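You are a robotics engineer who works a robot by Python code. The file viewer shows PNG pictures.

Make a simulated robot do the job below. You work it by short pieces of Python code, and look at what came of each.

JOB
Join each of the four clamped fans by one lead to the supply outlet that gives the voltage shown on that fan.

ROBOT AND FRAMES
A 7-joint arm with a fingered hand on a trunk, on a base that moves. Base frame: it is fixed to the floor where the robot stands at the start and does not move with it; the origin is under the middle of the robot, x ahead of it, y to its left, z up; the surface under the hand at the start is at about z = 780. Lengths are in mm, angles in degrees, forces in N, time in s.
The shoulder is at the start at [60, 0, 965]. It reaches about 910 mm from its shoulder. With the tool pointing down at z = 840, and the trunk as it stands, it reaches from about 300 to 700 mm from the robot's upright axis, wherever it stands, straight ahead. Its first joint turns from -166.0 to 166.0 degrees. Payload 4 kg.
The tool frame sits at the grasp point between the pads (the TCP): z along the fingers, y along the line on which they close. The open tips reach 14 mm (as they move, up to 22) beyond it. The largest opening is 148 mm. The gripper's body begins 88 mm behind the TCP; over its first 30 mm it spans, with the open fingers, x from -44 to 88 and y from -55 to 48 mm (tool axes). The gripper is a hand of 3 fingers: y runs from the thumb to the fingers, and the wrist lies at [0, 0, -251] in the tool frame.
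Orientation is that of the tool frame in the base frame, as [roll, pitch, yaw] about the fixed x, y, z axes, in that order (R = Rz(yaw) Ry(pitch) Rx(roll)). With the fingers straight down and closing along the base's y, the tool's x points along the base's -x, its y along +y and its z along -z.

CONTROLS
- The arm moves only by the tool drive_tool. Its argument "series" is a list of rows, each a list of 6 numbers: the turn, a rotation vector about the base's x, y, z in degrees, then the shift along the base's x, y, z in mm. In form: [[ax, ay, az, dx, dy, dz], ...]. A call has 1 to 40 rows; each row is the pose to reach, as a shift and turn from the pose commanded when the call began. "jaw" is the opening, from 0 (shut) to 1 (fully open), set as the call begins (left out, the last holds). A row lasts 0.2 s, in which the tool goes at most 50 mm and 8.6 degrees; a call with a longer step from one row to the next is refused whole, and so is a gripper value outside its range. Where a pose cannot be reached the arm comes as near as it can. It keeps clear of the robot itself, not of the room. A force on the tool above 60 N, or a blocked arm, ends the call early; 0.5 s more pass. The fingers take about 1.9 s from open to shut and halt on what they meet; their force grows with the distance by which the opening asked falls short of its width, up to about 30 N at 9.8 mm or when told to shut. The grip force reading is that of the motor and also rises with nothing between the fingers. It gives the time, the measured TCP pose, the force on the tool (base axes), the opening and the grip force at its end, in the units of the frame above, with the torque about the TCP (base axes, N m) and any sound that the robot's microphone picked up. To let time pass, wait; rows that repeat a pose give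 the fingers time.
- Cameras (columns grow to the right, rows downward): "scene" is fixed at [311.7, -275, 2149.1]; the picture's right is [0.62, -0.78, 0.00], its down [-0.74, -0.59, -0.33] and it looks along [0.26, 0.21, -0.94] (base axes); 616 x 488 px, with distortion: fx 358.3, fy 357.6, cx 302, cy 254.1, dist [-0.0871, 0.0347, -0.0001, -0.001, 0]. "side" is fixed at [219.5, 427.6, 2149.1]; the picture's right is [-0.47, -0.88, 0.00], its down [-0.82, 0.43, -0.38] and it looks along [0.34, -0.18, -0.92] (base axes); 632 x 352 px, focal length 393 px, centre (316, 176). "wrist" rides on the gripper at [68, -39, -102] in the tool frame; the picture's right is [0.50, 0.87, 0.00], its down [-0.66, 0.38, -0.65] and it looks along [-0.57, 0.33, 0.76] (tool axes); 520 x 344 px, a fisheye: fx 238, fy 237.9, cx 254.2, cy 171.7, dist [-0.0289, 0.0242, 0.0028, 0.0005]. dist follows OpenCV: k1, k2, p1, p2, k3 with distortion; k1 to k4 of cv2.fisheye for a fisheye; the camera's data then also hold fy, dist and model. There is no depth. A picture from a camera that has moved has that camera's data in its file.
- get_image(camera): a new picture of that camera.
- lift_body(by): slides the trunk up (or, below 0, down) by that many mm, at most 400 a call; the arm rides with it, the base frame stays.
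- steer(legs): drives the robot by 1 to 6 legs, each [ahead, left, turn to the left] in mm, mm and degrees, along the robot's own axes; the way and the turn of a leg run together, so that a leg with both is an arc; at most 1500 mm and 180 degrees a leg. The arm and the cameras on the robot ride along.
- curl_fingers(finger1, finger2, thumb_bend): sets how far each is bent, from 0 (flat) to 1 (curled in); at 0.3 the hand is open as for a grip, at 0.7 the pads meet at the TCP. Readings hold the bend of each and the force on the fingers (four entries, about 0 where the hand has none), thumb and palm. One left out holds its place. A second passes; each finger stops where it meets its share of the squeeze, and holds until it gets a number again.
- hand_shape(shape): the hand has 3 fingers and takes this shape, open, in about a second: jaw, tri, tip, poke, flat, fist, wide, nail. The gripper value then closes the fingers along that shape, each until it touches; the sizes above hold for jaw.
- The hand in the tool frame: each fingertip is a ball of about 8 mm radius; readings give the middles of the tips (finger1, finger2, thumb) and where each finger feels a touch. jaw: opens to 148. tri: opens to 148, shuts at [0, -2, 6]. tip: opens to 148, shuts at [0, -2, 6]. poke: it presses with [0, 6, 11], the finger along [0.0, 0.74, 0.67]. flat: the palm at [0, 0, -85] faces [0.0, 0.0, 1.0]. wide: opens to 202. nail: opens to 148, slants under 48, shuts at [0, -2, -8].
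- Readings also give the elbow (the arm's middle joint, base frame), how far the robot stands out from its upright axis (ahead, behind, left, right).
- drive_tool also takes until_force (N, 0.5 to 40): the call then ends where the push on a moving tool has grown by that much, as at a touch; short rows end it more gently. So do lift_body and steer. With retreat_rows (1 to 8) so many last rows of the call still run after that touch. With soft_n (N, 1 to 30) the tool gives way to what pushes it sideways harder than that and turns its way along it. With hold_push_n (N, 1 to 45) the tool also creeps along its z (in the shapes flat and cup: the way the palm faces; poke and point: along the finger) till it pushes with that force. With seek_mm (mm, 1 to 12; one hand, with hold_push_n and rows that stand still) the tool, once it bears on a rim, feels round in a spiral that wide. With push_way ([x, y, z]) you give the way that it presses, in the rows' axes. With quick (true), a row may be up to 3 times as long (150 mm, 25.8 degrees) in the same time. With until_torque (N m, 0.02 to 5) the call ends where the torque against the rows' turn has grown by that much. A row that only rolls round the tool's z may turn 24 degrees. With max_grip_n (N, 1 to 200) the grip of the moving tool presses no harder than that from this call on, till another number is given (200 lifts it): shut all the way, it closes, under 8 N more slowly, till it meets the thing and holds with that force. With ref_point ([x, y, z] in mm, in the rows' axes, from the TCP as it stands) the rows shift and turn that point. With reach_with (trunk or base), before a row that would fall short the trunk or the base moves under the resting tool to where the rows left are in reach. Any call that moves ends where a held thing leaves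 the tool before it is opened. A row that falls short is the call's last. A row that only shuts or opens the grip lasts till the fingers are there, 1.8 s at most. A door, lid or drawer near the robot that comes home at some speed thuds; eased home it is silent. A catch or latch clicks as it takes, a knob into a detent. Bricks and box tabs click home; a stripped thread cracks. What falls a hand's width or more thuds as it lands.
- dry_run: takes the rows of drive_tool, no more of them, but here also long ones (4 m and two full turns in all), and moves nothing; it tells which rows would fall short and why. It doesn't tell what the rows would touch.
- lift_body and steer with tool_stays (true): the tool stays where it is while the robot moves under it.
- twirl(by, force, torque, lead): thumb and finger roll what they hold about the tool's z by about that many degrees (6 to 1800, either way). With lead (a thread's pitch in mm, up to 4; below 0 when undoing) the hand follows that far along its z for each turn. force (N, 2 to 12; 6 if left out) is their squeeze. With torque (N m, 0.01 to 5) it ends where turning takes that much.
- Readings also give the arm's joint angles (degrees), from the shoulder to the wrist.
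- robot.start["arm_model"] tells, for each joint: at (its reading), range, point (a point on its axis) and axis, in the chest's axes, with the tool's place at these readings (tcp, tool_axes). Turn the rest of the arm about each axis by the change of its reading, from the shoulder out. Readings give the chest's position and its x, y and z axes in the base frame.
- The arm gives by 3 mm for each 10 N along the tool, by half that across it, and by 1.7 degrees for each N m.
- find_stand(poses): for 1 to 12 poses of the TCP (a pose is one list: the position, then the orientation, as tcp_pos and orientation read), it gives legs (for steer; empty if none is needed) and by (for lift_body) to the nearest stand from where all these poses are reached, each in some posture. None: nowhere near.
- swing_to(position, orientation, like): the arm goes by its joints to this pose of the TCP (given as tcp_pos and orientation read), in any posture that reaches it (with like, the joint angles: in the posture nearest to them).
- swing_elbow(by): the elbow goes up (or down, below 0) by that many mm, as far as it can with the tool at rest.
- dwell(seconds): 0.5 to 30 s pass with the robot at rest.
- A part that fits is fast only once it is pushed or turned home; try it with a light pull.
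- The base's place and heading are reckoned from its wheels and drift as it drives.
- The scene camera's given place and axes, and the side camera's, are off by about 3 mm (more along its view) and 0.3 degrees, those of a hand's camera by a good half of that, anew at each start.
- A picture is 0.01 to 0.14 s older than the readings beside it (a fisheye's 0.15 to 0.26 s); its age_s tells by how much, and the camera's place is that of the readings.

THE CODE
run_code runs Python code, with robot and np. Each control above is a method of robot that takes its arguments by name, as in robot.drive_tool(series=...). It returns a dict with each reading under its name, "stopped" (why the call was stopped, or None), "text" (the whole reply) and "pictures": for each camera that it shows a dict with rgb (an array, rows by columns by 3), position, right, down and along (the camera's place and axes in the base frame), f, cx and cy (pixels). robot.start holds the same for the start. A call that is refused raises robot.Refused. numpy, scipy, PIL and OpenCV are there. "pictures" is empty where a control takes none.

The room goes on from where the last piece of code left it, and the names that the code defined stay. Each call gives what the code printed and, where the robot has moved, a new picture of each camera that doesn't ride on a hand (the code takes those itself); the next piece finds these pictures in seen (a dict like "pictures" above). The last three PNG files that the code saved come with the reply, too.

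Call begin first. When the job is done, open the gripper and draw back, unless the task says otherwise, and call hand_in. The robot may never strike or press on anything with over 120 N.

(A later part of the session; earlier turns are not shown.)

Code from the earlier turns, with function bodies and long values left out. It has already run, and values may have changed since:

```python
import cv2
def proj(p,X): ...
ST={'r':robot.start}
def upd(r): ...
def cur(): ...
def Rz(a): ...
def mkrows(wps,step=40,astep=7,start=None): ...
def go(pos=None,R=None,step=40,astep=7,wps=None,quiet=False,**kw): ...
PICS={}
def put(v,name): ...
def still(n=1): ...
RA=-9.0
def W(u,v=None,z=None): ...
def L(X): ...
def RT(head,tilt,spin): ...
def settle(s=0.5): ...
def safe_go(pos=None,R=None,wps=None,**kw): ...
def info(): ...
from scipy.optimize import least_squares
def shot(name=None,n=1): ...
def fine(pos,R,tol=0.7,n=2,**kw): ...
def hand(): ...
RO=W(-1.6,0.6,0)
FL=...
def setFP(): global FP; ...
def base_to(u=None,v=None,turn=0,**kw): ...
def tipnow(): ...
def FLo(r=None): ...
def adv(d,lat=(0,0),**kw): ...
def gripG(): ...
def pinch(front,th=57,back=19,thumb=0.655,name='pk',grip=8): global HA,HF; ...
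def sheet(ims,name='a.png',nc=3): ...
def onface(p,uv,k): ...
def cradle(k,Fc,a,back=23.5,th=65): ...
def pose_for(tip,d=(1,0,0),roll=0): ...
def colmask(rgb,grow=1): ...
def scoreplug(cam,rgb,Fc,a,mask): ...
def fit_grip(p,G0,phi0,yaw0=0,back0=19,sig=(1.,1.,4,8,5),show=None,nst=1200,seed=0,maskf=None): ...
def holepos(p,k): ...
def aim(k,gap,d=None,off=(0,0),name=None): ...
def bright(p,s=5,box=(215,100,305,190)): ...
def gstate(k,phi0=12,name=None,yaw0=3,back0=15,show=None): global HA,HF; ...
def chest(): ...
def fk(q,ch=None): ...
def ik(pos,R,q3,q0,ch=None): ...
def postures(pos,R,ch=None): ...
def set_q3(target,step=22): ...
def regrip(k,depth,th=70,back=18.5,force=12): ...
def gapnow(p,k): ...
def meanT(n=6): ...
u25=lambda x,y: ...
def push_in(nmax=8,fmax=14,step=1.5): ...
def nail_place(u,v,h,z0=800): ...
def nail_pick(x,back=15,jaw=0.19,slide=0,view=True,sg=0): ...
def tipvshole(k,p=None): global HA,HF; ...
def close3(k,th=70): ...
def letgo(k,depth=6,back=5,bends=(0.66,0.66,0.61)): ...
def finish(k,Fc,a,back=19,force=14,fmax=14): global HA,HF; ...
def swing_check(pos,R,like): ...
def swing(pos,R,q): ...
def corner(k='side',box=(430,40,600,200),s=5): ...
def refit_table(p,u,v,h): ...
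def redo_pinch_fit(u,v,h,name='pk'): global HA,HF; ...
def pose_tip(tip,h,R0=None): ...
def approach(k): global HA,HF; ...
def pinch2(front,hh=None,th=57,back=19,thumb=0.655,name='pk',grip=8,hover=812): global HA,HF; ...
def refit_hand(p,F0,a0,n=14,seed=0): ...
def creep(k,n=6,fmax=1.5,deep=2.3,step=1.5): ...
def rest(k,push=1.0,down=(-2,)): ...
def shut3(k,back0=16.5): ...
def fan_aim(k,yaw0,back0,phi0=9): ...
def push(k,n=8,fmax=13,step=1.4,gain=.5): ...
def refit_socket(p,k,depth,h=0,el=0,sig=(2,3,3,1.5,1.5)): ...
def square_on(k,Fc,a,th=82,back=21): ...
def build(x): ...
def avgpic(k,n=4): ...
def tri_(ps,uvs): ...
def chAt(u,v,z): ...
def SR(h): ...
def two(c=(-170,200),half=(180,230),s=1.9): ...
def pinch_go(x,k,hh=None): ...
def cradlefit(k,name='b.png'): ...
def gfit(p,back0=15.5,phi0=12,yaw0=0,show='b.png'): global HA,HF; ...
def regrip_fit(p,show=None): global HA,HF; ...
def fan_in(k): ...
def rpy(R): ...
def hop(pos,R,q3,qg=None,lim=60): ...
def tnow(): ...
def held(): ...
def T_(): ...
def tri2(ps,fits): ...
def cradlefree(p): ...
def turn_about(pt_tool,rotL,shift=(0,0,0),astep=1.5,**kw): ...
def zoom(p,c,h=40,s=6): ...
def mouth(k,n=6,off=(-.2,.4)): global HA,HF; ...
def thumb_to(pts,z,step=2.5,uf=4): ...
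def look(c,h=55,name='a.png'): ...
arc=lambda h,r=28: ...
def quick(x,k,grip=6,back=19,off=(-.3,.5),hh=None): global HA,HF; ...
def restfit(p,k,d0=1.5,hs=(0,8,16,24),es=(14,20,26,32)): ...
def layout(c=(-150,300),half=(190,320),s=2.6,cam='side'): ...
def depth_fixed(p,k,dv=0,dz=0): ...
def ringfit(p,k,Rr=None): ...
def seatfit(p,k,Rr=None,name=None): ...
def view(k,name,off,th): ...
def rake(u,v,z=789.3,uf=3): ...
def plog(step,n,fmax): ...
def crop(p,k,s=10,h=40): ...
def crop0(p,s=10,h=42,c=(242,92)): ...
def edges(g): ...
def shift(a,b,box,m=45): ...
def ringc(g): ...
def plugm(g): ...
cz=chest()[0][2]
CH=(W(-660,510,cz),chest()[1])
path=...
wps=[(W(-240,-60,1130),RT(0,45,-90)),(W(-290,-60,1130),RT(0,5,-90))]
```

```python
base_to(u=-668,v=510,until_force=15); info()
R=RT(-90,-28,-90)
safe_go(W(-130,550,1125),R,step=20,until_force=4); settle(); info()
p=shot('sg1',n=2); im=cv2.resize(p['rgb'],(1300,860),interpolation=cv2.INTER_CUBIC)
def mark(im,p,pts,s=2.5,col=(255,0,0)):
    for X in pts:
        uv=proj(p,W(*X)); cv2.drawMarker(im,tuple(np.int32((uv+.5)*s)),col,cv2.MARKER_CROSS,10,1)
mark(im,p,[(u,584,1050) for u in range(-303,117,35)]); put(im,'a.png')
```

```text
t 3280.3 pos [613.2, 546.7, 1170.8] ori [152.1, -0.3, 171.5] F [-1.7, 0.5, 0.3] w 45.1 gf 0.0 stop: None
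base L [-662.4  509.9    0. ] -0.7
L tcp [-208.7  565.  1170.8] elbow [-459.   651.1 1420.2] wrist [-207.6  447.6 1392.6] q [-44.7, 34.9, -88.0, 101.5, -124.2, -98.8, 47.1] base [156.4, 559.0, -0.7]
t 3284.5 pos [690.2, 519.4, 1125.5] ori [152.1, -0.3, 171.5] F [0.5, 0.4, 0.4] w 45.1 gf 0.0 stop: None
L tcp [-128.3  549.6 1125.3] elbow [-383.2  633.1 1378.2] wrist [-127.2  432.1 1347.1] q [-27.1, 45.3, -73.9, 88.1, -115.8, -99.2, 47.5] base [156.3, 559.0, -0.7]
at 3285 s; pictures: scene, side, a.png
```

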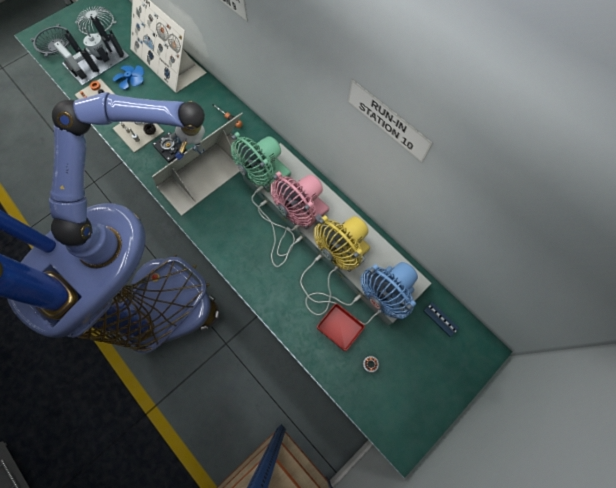

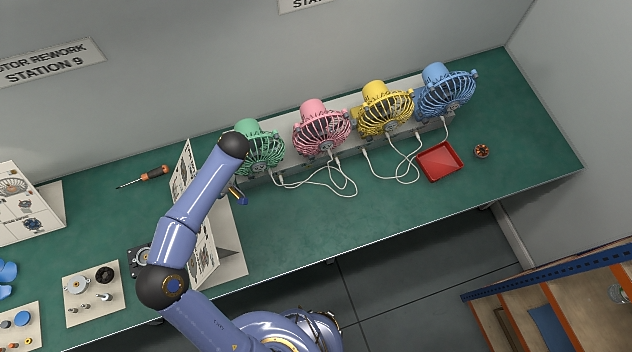

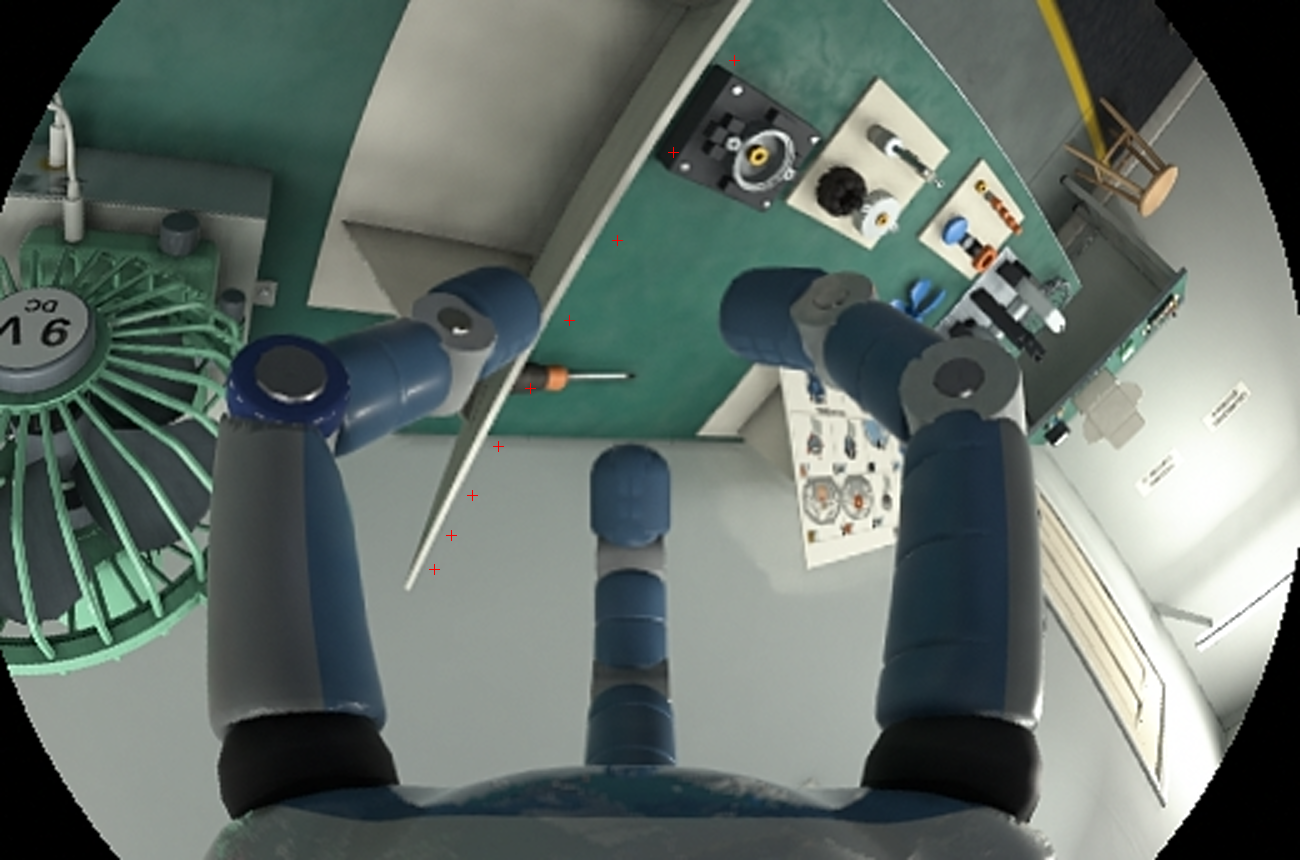

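```python
p1=PICS['sg1']
safe_go(W(-190,500,1110),RT(-90,-28,-90),step=20,until_force=4); settle()
p2=shot('sg2',n=2); out=[]
for p in(p1,p2):
    im=cv2.resize(p['rgb'],(1300,860),interpolation=cv2.INTER_CUBIC)
    mark(im,p,[(u,584,1050) for u in range(-303,117,35)]); mark(im,p,[FL['o5'],FL['jG'],FL['o6'],(0,490,854),(0,490,780),(-303,542,785),(116,542,785),(0,542,785)],col=(0,255,255)); out.append(im)
put(out[0][:600,:800],'a.png'); put(out[1],'b.png')
```

```text
t 3288.7 pos [622.7, 480.3, 1111.6] ori [151.7, 0.2, 171.5] F [-0.5, -0.4, -1.3] w 45.1 gf 0.0 stop: None
at 3289 s; pictures: scene, side, a.png, b.png
```

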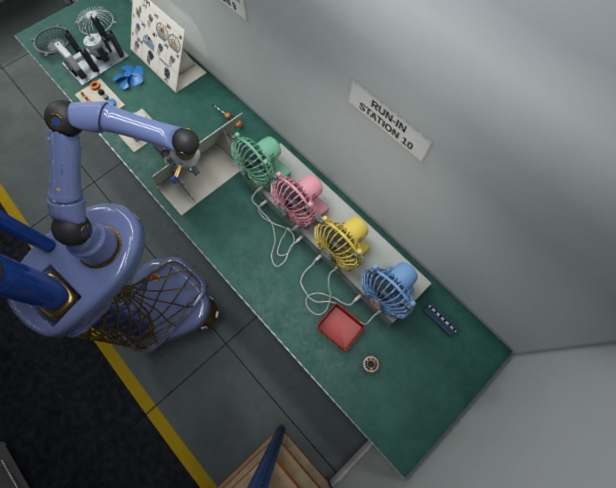

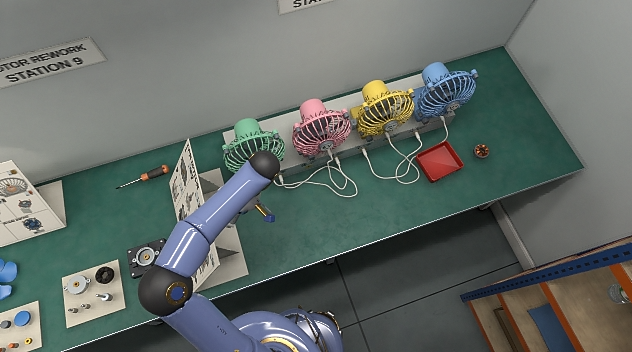

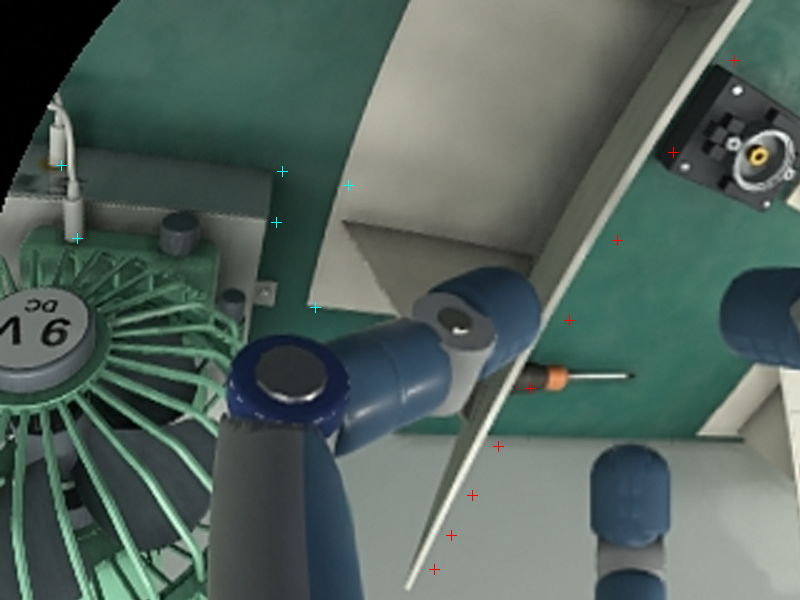

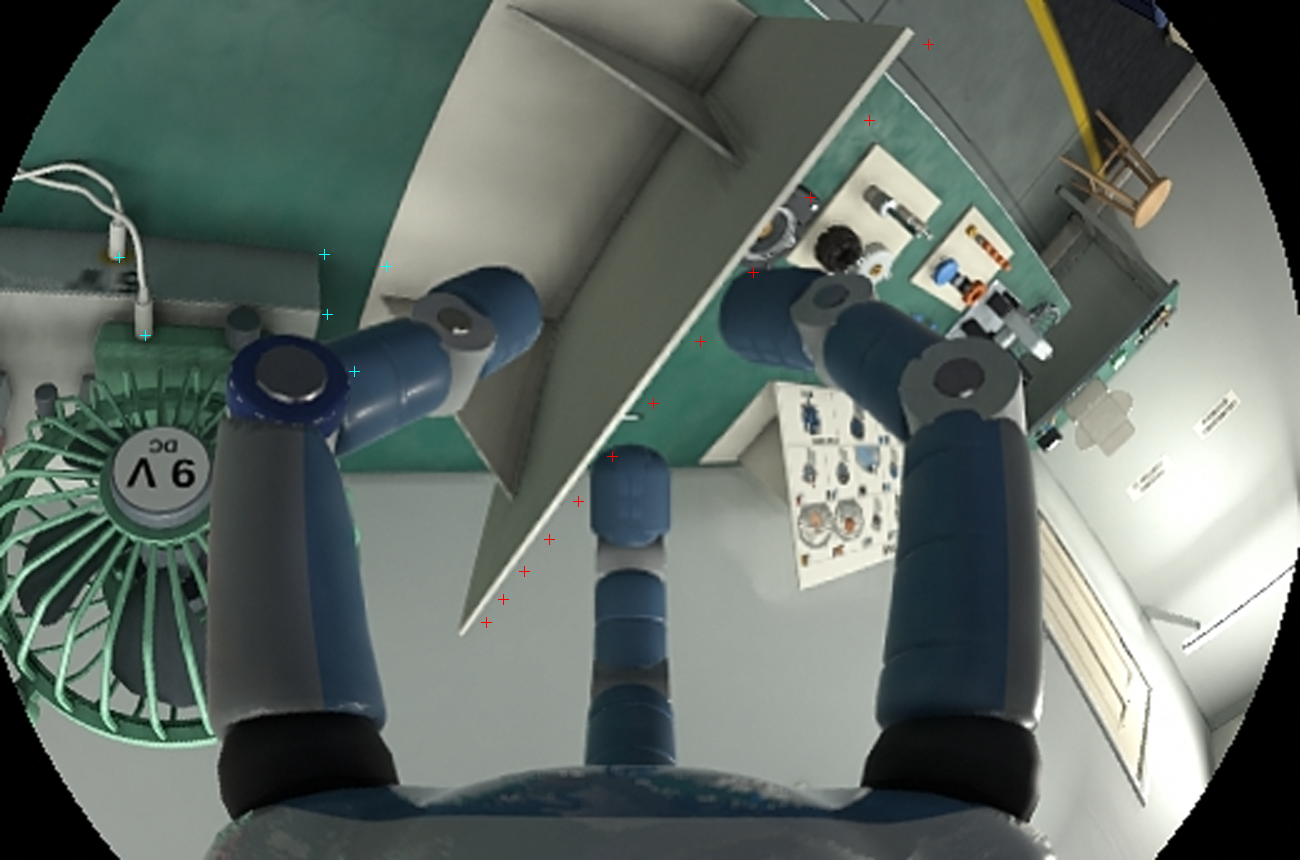

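```python
RO=RO+Rz(RA)@np.array([-1,-3.5,0]); setFP()
px=lambda x,y:np.array([x,y])/2.5-.5
print('far',L(tri_([p1,p2],[px(408,588),px(462,633)])))
def dist_line(p,A,B,uv):
    q=proj(p,[W(A+(B-A)*t) for t in np.linspace(-.05,1.05,600)]); return np.min(np.linalg.norm(q-uv,axis=1))
def f(x):
    A=np.array([x[0],x[1],x[4]]);B=np.array([x[2],x[3],x[4]])
    return np.r_[proj(p2,W(A))-px(911,33),proj(p2,W(B))-px(462,633),proj(p1,W(B))-px(408,588),dist_line(p1,A,B,px(745,2)),dist_line(p1,A,B,px(600,218)),dist_line(p2,A,B,px(660,360))]
s=least_squares(f,[-303,578,116,578,1050],diff_step=1e-3); print(s.x.round(1),s.fun.round(1))
```

```text
far [ 117.   582.1 1042.7]
[-301.1  582.   110.9  579.2 1045.2] [-0.4 -0.3 -0.5  0.6 -0.2 -0.7  0.6  0.8  0.5]
at 3289 s; pictures: none, as the robot has not moved
```

```python
R=RT(-90,-28,-90); zt=Rz(-RA)@R[:,2]; G=np.array([-95,592.5,1026.]); print(zt)
safe_go(wps=[(W(G-75*zt+[-30,0,0]),R),(W(G-50*zt),R)],step=15,until_force=3); fine(W(G-50*zt),R); settle(); info()
p=shot(n=2); im=cv2.resize(p['rgb'],(1300,860),interpolation=cv2.INTER_CUBIC); mark(im,p,[(u,580.6,1045) for u in range(-301,112,20)]); put(im,'a.png')
```

```text
[ 0.   0.5 -0.9]
t 3294.7 pos [724.8, 530.1, 1068.4] ori [152.1, 0.1, 171.6] F [-0.2, 0.6, 0.2] w 45.1 gf 0.1 stop: None
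L tcp [ -93.4  570.6 1068.8] elbow [-354.1  638.5 1341.3] wrist [ -93.7  452.  1290. ] q [-24.2, 52.4, -68.7, 85.1, -109.6, -95.5, 47.6] base [156.3, 559.0, -0.7]
at 3297 s; pictures: scene, side, a.png
```

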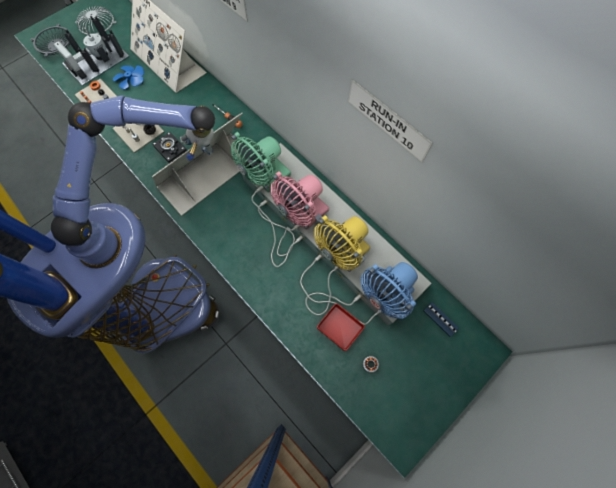

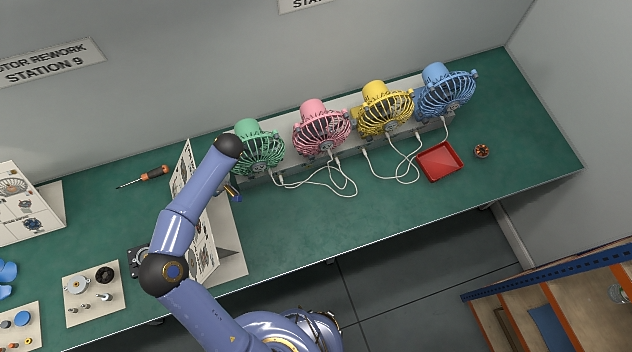

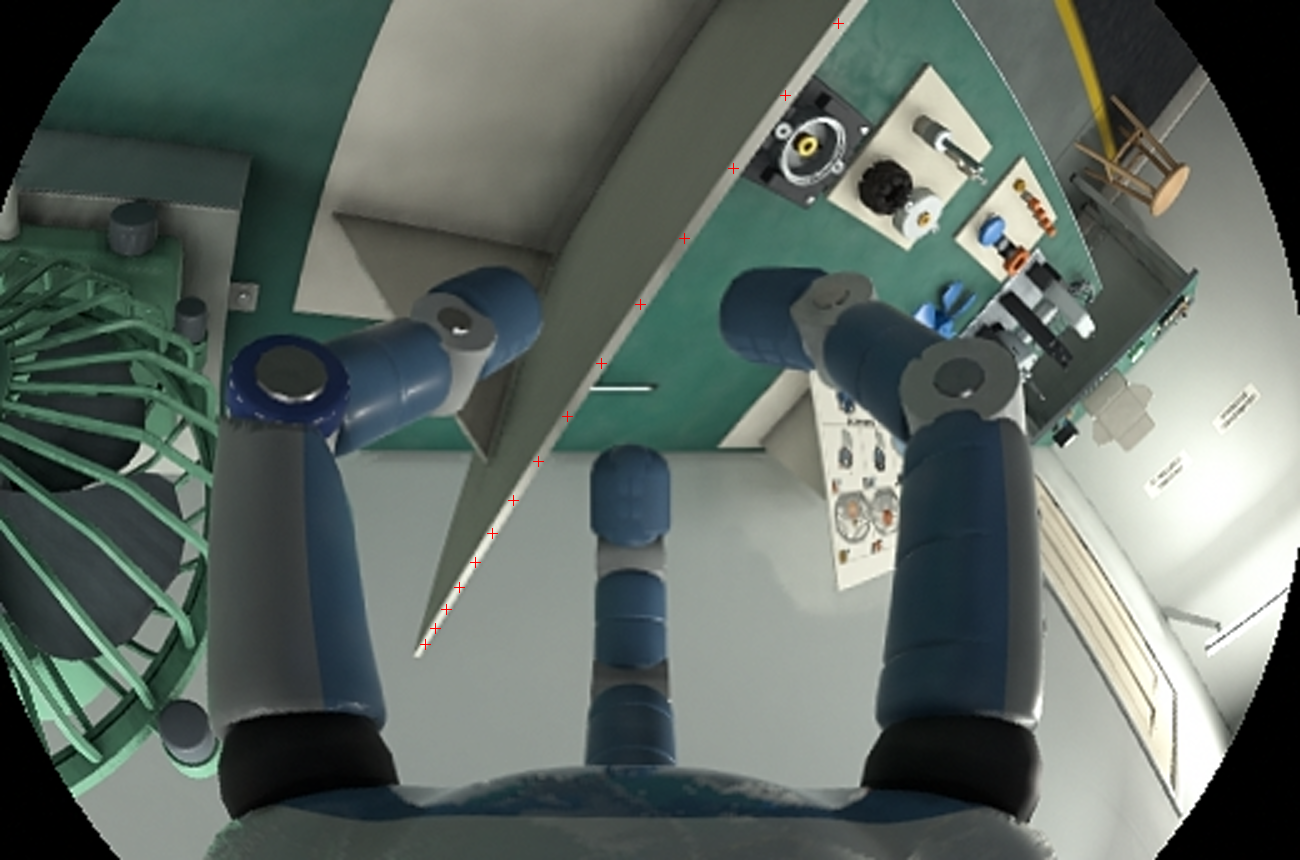

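```python
G=np.array([-93.5,592.5,1026.])
r=go(W(G),R,step=4,until_force=2); assert not r['stopped']; fine(W(G),R,until_force=2); settle(); info()
upd(robot.drive_tool(series=still(6),jaw=0,max_grip_n=10)); settle(); hand(); print(FLo())
upd(robot.drive_tool(series=still(4),jaw=0,max_grip_n=28)); settle(); hand(); print(FLo(),ST['r']['wrist_torque'])
p=shot(n=1); put(cv2.resize(p['rgb'],(1040,688),interpolation=cv2.INTER_CUBIC),'a.png')
```

```text
t 3299.5 pos [729.5, 551.7, 1026.3] ori [151.8, 0.0, 171.4] F [0.4, 0.7, 0.0] w 45.1 gf 0.1 stop: None
L tcp [ -94.2  592.8 1026.8] elbow [-352.   655.3 1330.2] wrist [ -94.4  475.7 1248.8] q [-26.8, 54.7, -66.3, 88.9, -107.2, -90.4, 45.6] base [156.3, 559.0, -0.7]
tips [[4.4, 7.0, 5.0], [-9.3, 6.8, 4.3], [-0.1, -7.8, 5.9]] bend [0.7, 0.69, 0.7] ff [9.1, 6.4, 0.1, 0.0, 12.7, 0.1] gf 10.5 F [-0.2, 0.7, 0.2] touch [[3.4, 3.1, 4.5], [-8.7, 1.7, 4.1], [-0.3, -2.3, 5.7]]
[-0.5  0.6  0.1]
tips [[4.0, 6.2, 5.5], [-6.5, 5.9, 3.2], [-0.1, -7.8, 5.9]] bend [0.71, 0.7, 0.7] ff [24.1, 22.3, 0.0, 0.0, 32.2, 0.0] gf 28.1 F [0.2, 0.0, -0.1] touch [[1.5, 2.5, 6.2], [-5.9, 2.2, 6.6], [0.2, -1.7, 6.4]]
[ 0.3  0.7 -0. ] [0.08, -0.01, 0.03]
at 3306 s; pictures: scene, side, a.png
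```

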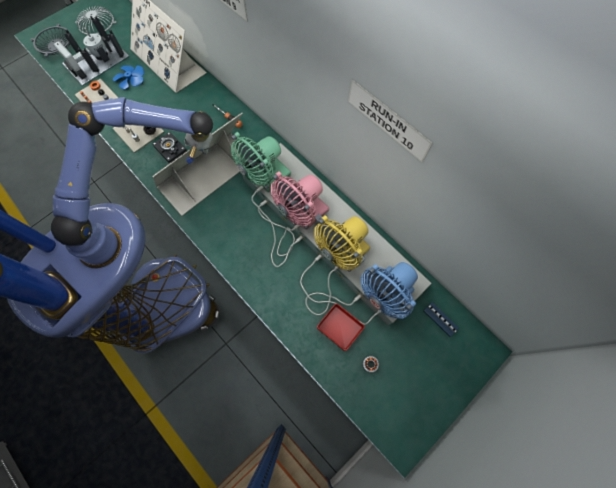

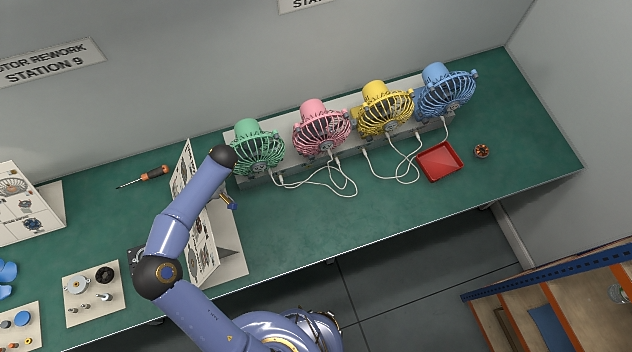

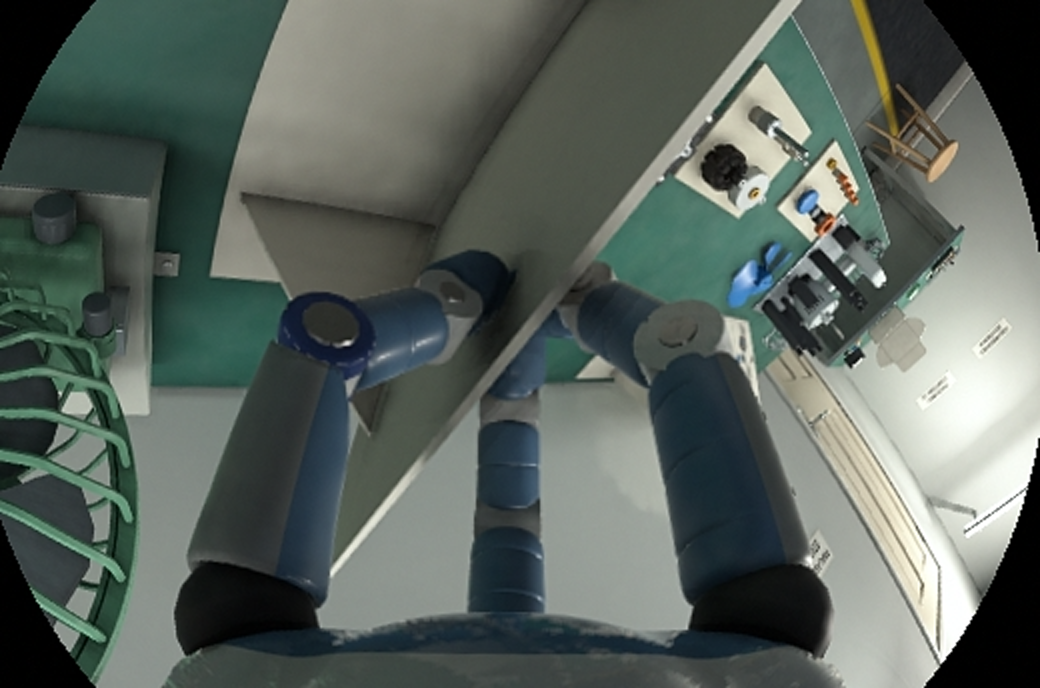

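```python
r=go(wps=[(W(-94,610,1036),RT(-90,-25.5,-90)),(W(-94,627,1044),RT(-90,-22,-90)),(W(-94,625,1054),RT(-90,-22,-90))],step=3,astep=1,until_force=6); r=upd(robot.dwell(seconds=1.5)); hand(); print(FLo(),ST['r']['wrist_torque']); info()
p=shot(n=1); put(cv2.resize(p['rgb'],(1040,688),interpolation=cv2.INTER_CUBIC),'a.png'); put(two(c=(-100,600),half=(260,260),s=1.5),'b.png')
```

```text
t 3310.0 pos [733.6, 584.6, 1054.1] ori [158.0, -0.2, 171.3] F [-0.4, 0.5, -3.3] w 1.7 gf 28.1 stop: None
tips [[2.6, 6.0, 5.2], [-6.5, 5.9, 3.2], [-0.1, -6.1, 6.7]] bend [0.71, 0.71, 0.7] ff [28.2, 0.0, 0.0, 0.1, 28.1, 0.0] gf 28.7 F [-0.1, 0.3, -3.1] touch [[1.1, 2.9, 3.7], None, [-0.4, -2.0, 6.3]]
[ 0.  -0.  -2.8] [-0.08, 0.01, 0.01]
L tcp [ -94.3  623.7 1053.8] elbow [-373.9  684.5 1341.4] wrist [ -93.5  529.7 1286.5] q [-34.5, 53.4, -71.3, 86.9, -110.6, -89.8, 54.3] base [156.3, 559.0, -0.7]
at 3312 s; pictures: scene, side, a.png, b.png
```

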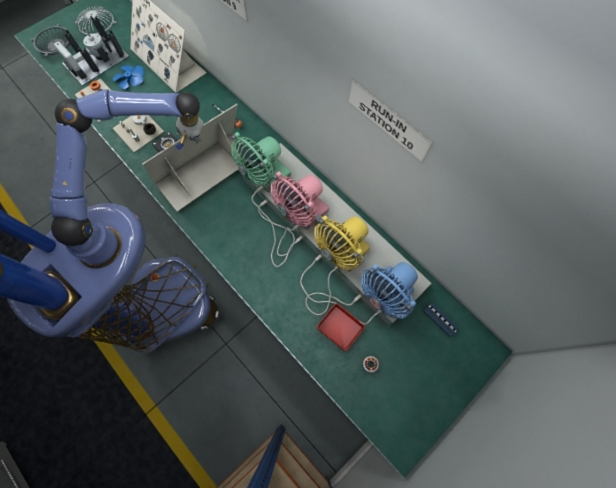

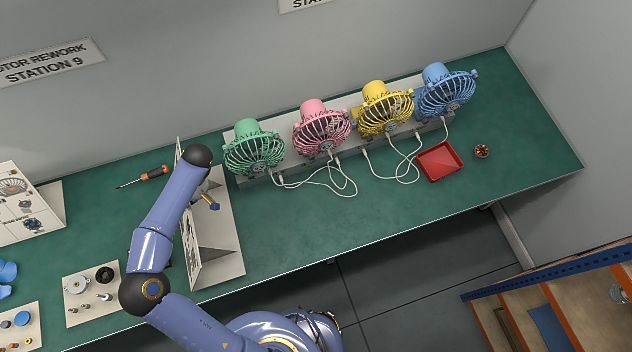

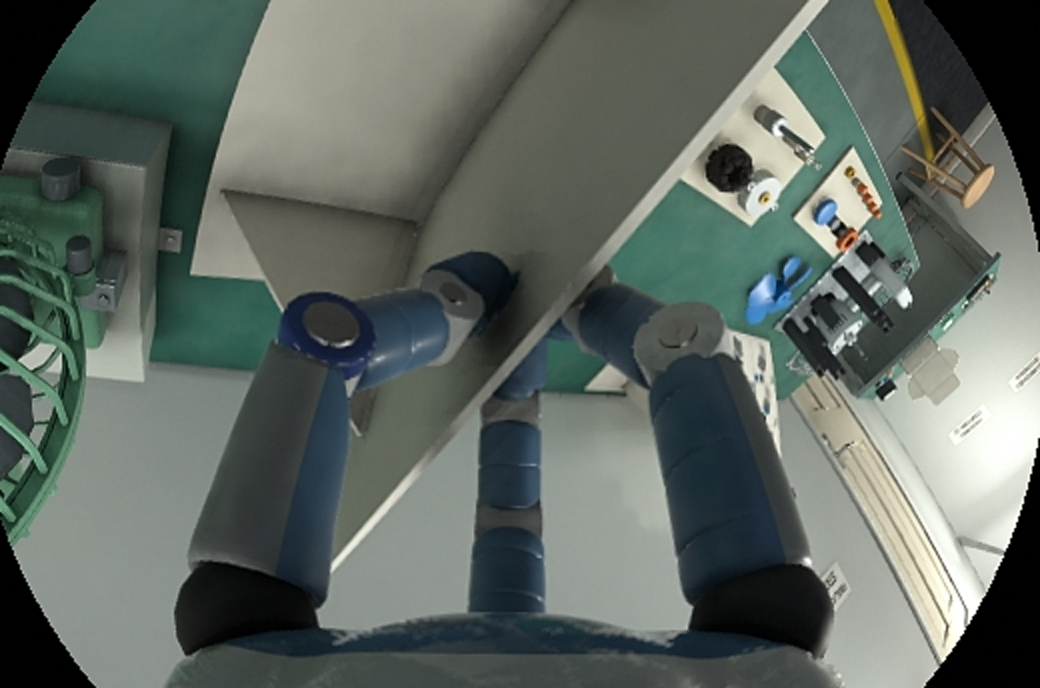

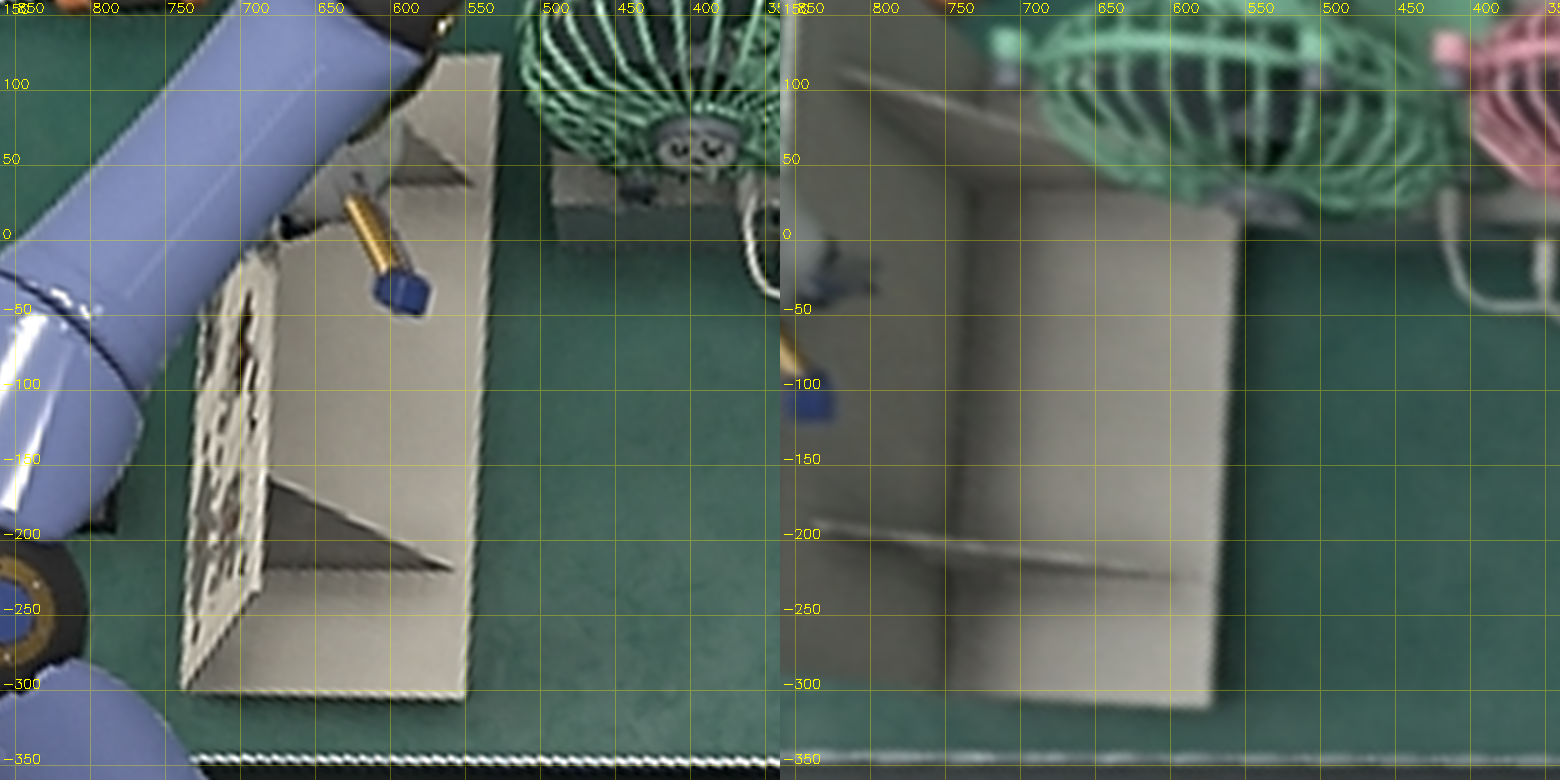

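```python
def foot(u,v,h):
    c=np.array([[-112,-212],[-112,212],[82,212],[82,-212]],float); return c@Rz(h)[:2,:2].T+[u,v]
def pd(poly,pt): return -cv2.pointPolygonTest(poly.astype(np.float32),(float(pt[0]),float(pt[1])),True)
OB={'railcorner':(0,492),'bracket':(50,508),'knob':(-2,440),'Dcable':(-62,352),'fix1':(-190,785),'fix2':(-90,785),'tray?':(-290,830),'driver':(250,560)}
SP=[(-94,624,-93),(-175,612,-88),(-212,572,-65),(-232,520,-35),(-215,470,-4),(-195,420,-2),(-180,392,-2)]
for a,b in zip(SP[:-1],SP[1:]):
    fs=[foot(*(np.array(a)+(np.array(b)-a)*s)) for s in np.linspace(0,1,11)]
    print(b,{k:round(min(pd(f_,pt) for f_ in fs)) for k,pt in OB.items()},'min u',round(min(f_[:,0].min() for f_ in fs)))
wps=[(W(u,v,1055),SR(h+3)) for u,v,h in SP[1:]]
print(robot.dry_run(series=mkrows(wps,30,5))['text'])
```

```text
(-175, 612, -88) {'railcorner': 43, 'bracket': 26, 'knob': 95, 'Dcable': 182, 'fix1': 44, 'fix2': 49, 'tray?': 83, 'driver': 135} min u -391
(-212, 572, -65) {'railcorner': 44, 'bracket': 31, 'knob': 96, 'Dcable': 181, 'fix1': 61, 'fix2': 29, 'tray?': 110, 'driver': 211} min u -451
(-232, 520, -35) {'railcorner': 80, 'bracket': 87, 'knob': 126, 'Dcable': 154, 'fix1': 24, 'fix2': 18, 'tray?': 114, 'driver': 237} min u -457
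(-215, 470, -4) {'railcorner': 124, 'bracket': 156, 'knob': 133, 'Dcable': 79, 'fix1': 30, 'fix2': 87, 'tray?': 101, 'driver': 306} min u -445
(-195, 420, -2) {'railcorner': 110, 'bracket': 160, 'knob': 110, 'Dcable': 53, 'fix1': 104, 'fix2': 113, 'tray?': 142, 'driver': 358} min u -342
(-180, 392, -2) {'railcorner': 94, 'bracket': 144, 'knob': 94, 'Dcable': 37, 'fix1': 153, 'fix2': 157, 'tray?': 194, 'driver': 342} min u -314
every row is in reach
fingertips at the last pose, as now bent (base frame): [[607.0, 366.0, 1053.0], [609.0, 376.0, 1055.0], [618.0, 367.0, 1048.0]]
at 3312 s; pictures: scene, side
```

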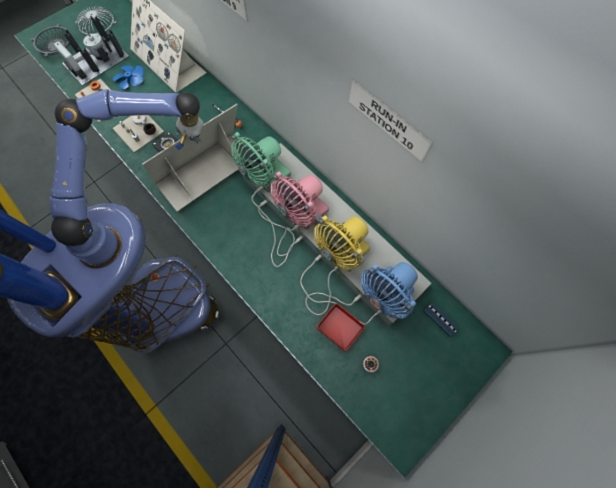

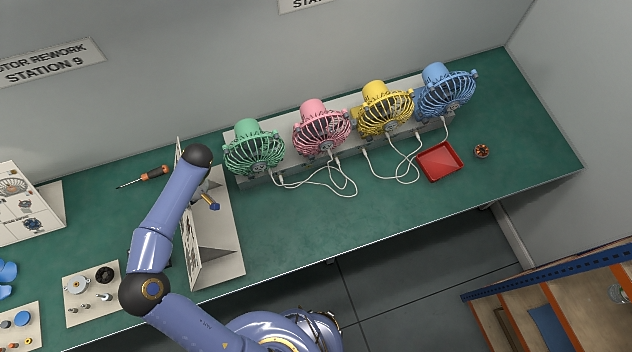

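```python
SP=[(-94,624,-93),(-175,615,-88),(-205,555,-65),(-215,495,-35),(-205,450,-4),(-190,415,-2),(-180,392,-2)]
for a,b in zip(SP[:-1],SP[1:]):
    fs=[foot(*(np.array(a)+(np.array(b)-a)*s)) for s in np.linspace(0,1,11)]
    print(b,{k:round(min(pd(f_,pt) for f_ in fs)) for k,pt in OB.items()},'min u',round(min(f_[:,0].min() for f_ in fs)))
for u,v,h in SP[1:3]:
    r=safe_go(W(u,v,1055),SR(h+3),step=6,astep=2,until_force=4); 
    if r['stopped']: break
upd(robot.dwell(seconds=1)); hand(); info(); put(two(c=(-180,560),half=(260,300),s=1.3),'b.png')
```

```text
(-175, 615, -88) {'railcorner': 44, 'bracket': 26, 'knob': 96, 'Dcable': 184, 'fix1': 44, 'fix2': 49, 'tray?': 83, 'driver': 135} min u -391
(-205, 555, -65) {'railcorner': 47, 'bracket': 34, 'knob': 99, 'Dcable': 162, 'fix1': 58, 'fix2': 48, 'tray?': 107, 'driver': 211} min u -444
(-215, 495, -35) {'railcorner': 62, 'bracket': 68, 'knob': 108, 'Dcable': 125, 'fix1': 51, 'fix2': 37, 'tray?': 143, 'driver': 228} min u -446
(-205, 450, -4) {'railcorner': 96, 'bracket': 128, 'knob': 121, 'Dcable': 67, 'fix1': 52, 'fix2': 97, 'tray?': 128, 'driver': 283} min u -428
(-190, 415, -2) {'railcorner': 105, 'bracket': 155, 'knob': 105, 'Dcable': 48, 'fix1': 123, 'fix2': 131, 'tray?': 161, 'driver': 353} min u -332
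(-180, 392, -2) {'railcorner': 94, 'bracket': 144, 'knob': 94, 'Dcable': 37, 'fix1': 158, 'fix2': 161, 'tray?': 199, 'driver': 342} min u -309
t 3315.2 pos [651.1, 587.4, 1054.8] ori [158.1, 0.2, 176.2] F [0.5, 0.1, -2.7] w 2.0 gf 28.2 stop: None
t 3318.3 pos [615.1, 534.0, 1057.2] ori [158.1, -0.2, -160.5] F [-0.5, -0.2, -2.4] w 2.1 gf 27.8 stop: None
tips [[2.6, 6.0, 5.2], [-6.5, 5.9, 3.2], [-0.1, -6.1, 6.7]] bend [0.71, 0.71, 0.7] ff [31.7, 0.1, 0.0, 0.1, 30.2, 0.0] gf 28.2 F [0.4, 0.1, -2.7] touch [[0.4, 3.0, 4.2], None, [-0.1, -1.6, 5.8]]
L tcp [-203.7  556.6 1057. ] elbow [-404.3  669.2 1380.3] wrist [-159.1  474.3 1289.9] q [-36.1, 44.3, -72.9, 102.4, -127.6, -90.1, 18.0] base [156.3, 559.0, -0.7]
at 3319 s; pictures: scene, side, b.png
```

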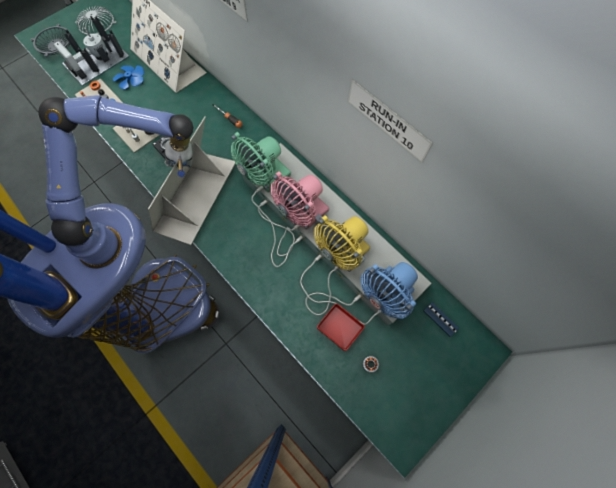

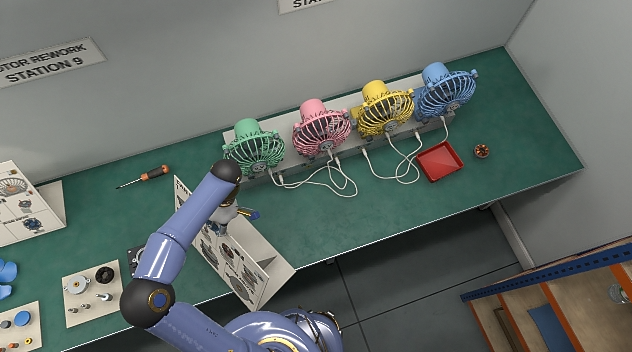

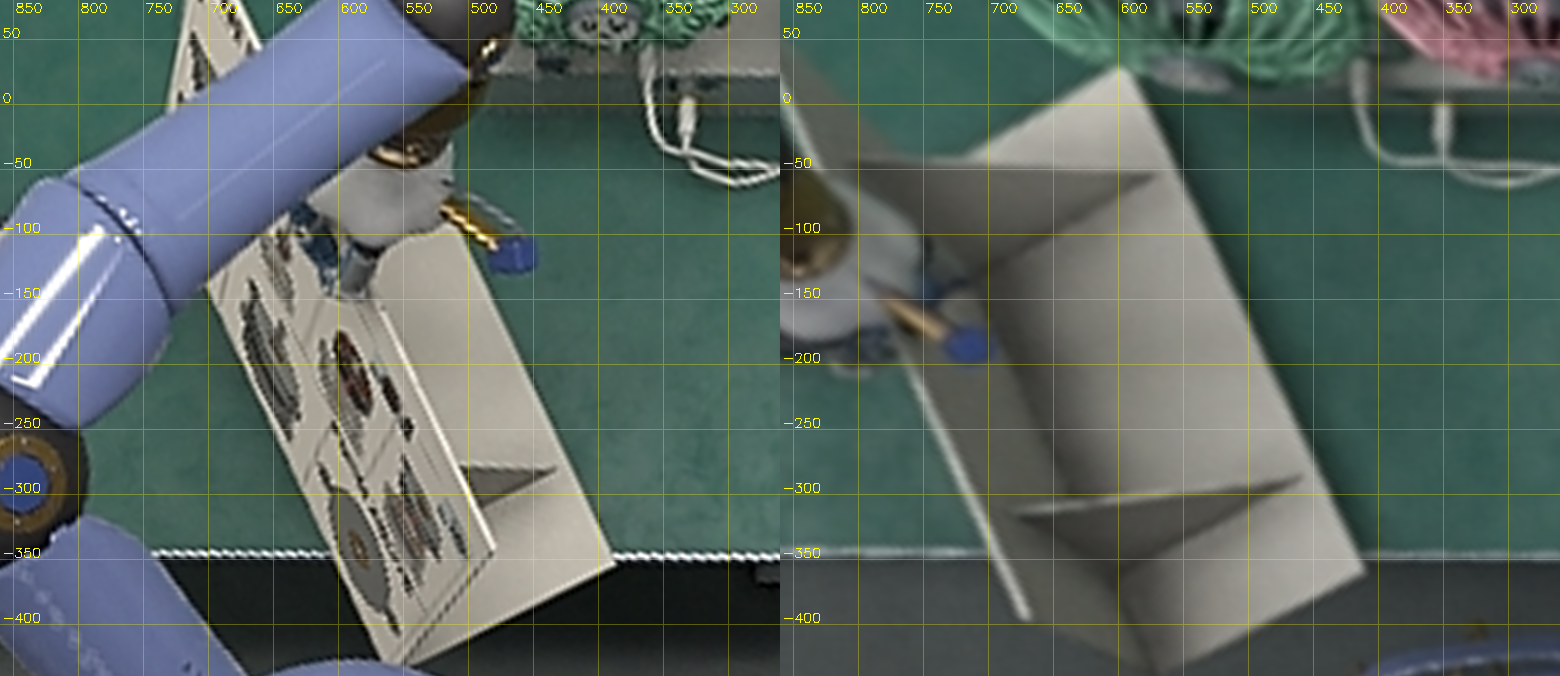

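```python
for u,v,h in SP[3:]:
    r=safe_go(W(u,v,1055),SR(h+3),step=6,astep=2,until_force=4)
    if r['stopped']: break
upd(robot.dwell(seconds=1.5)); hand(); info(); put(layout(c=(-170,370),half=(190,300),s=2.2),'a.png'); put(layout(c=(-170,370),half=(190,300),s=2.2,cam='scene'),'b.png')
```

```text
t 3322.9 pos [594.7, 472.9, 1054.8] ori [157.9, 0.1, -130.2] F [1.1, 0.2, -2.2] w 2.1 gf 28.0 stop: None
t 3326.6 pos [596.9, 429.9, 1053.5] ori [157.8, 0.2, -99.4] F [-0.1, -0.5, -2.9] w 2.1 gf 27.8 stop: None
t 3328.7 pos [609.6, 392.1, 1055.4] ori [158.1, 0.3, -97.5] F [0.1, 0.1, -2.1] w 2.2 gf 28.4 stop: None
t 3330.2 pos [614.4, 369.1, 1056.0] ori [157.9, -0.1, -97.4] F [0.0, -0.4, -2.9] w 1.7 gf 28.4 stop: None
tips [[4.1, 5.8, 4.9], [-6.3, 6.4, 1.8], [0.0, -7.4, 6.0]] bend [0.71, 0.71, 0.7] ff [33.5, 0.1, 0.0, 0.0, 30.7, 0.1] gf 27.9 F [0.0, -0.4, -2.2] touch [[1.4, 3.4, 3.7], None, [-0.1, -1.8, 6.2]]
L tcp [-180.4  393.1 1056.1] elbow [-340.4  586.1 1348.4] wrist [ -86.   395.3 1288.7] q [-12.6, 49.9, -59.4, 79.9, -151.7, -90.8, -40.5] base [156.3, 559.0, -0.7]
at 3332 s; pictures: scene, side, a.png, b.png
```

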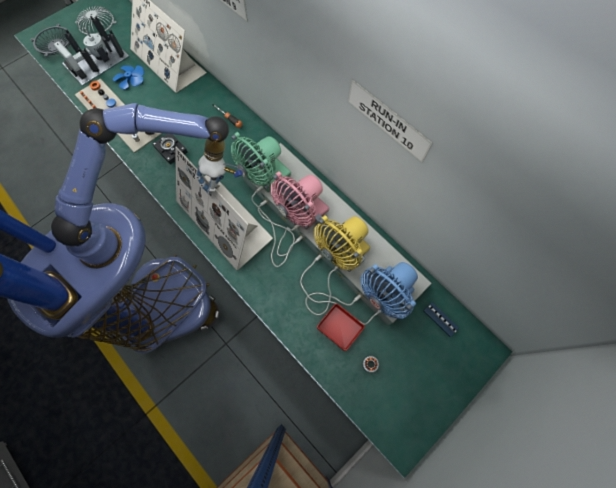

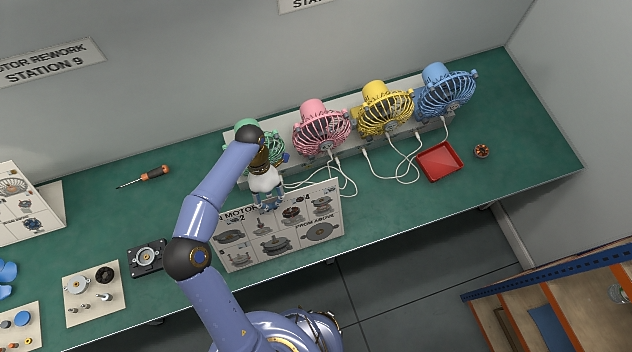

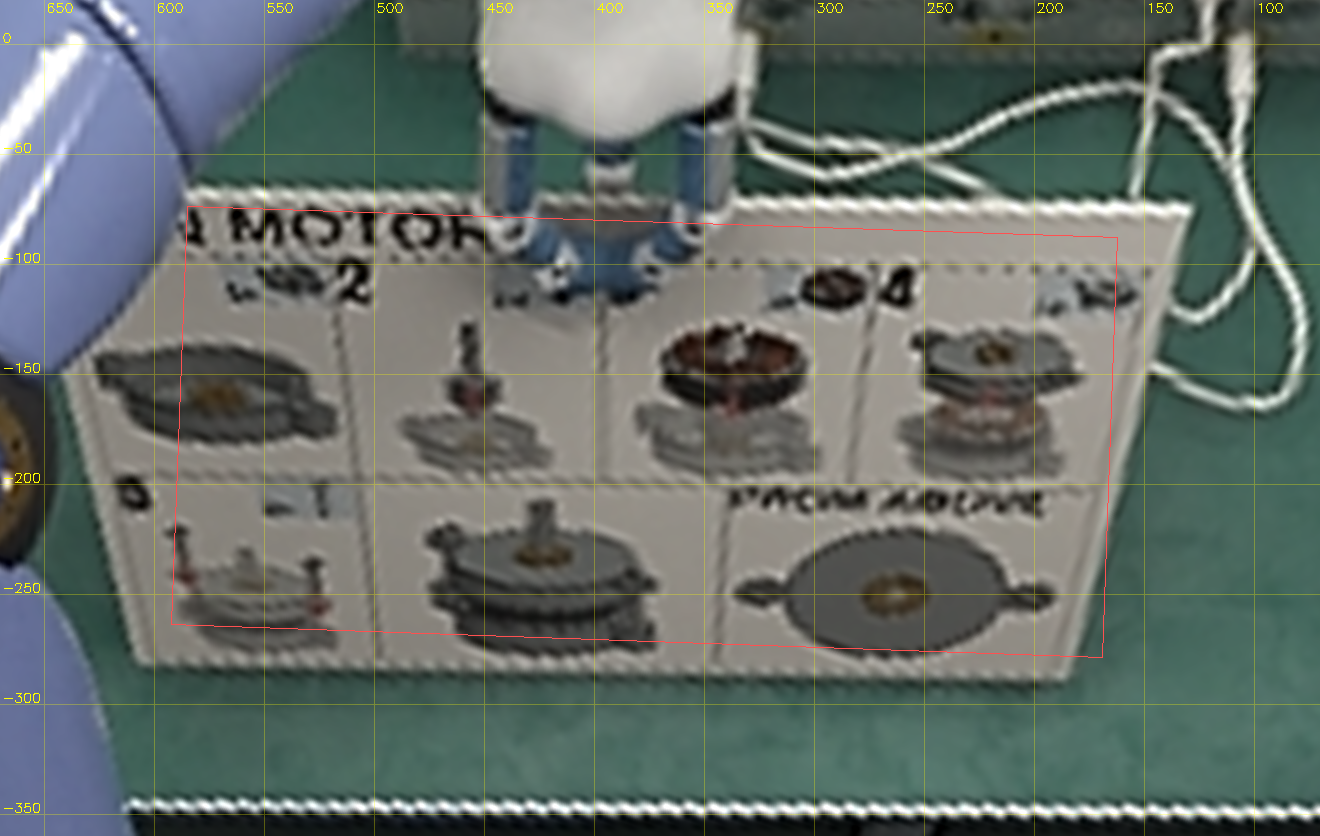

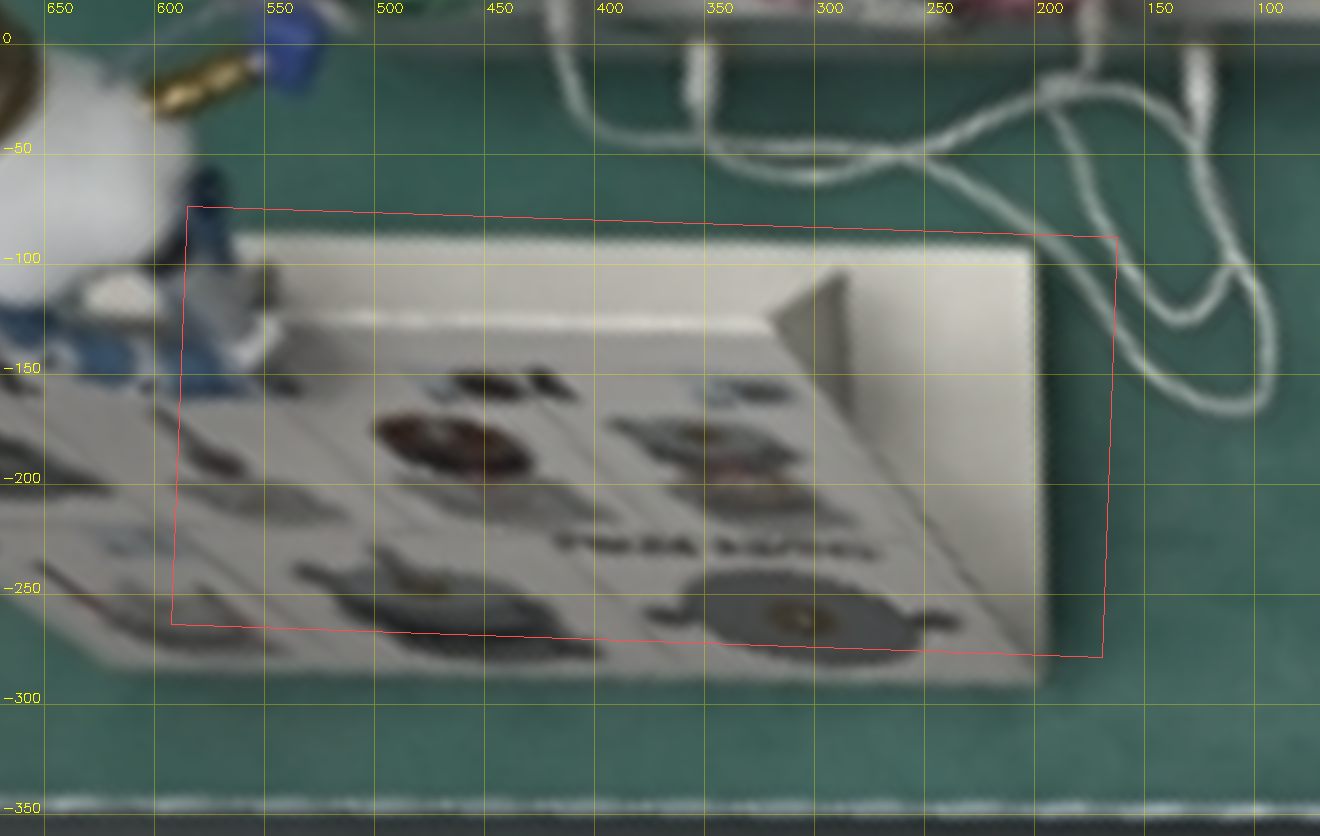

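```python
h=0.5
go(W(-184,396,1052),SR(h),step=2,astep=1,until_force=4); upd(robot.dwell(seconds=1)); print(ST['r']['wrist_force'])
for z in(1049,1046.5,1044.5):
    go(W(-184,396,z),SR(h),step=1,until_force=3,quiet=True); r=upd(robot.dwell(seconds=1)); print(L(cur()[0]),r['wrist_force'])
    if r['wrist_force'][2]>-1.6: break
put(layout(c=(-170,370),half=(190,300),s=2.2,cam='scene'),'b.png')
```

```text
t 3333.0 pos [612.3, 372.4, 1051.0] ori [158.0, -0.2, -97.9] F [0.7, 0.6, -2.3] w 2.1 gf 28.2 stop: None
[0.3, 0.3, -2.5]
[-183.9  394.1 1049.6] [-0.2, -0.1, -3.4]
[-184.8  398.6 1046. ] [0.0, 0.6, -2.2]
[-184.   393.2 1043.9] [1.1, -0.2, -1.6]
at 3341 s; pictures: scene, side, b.png
```

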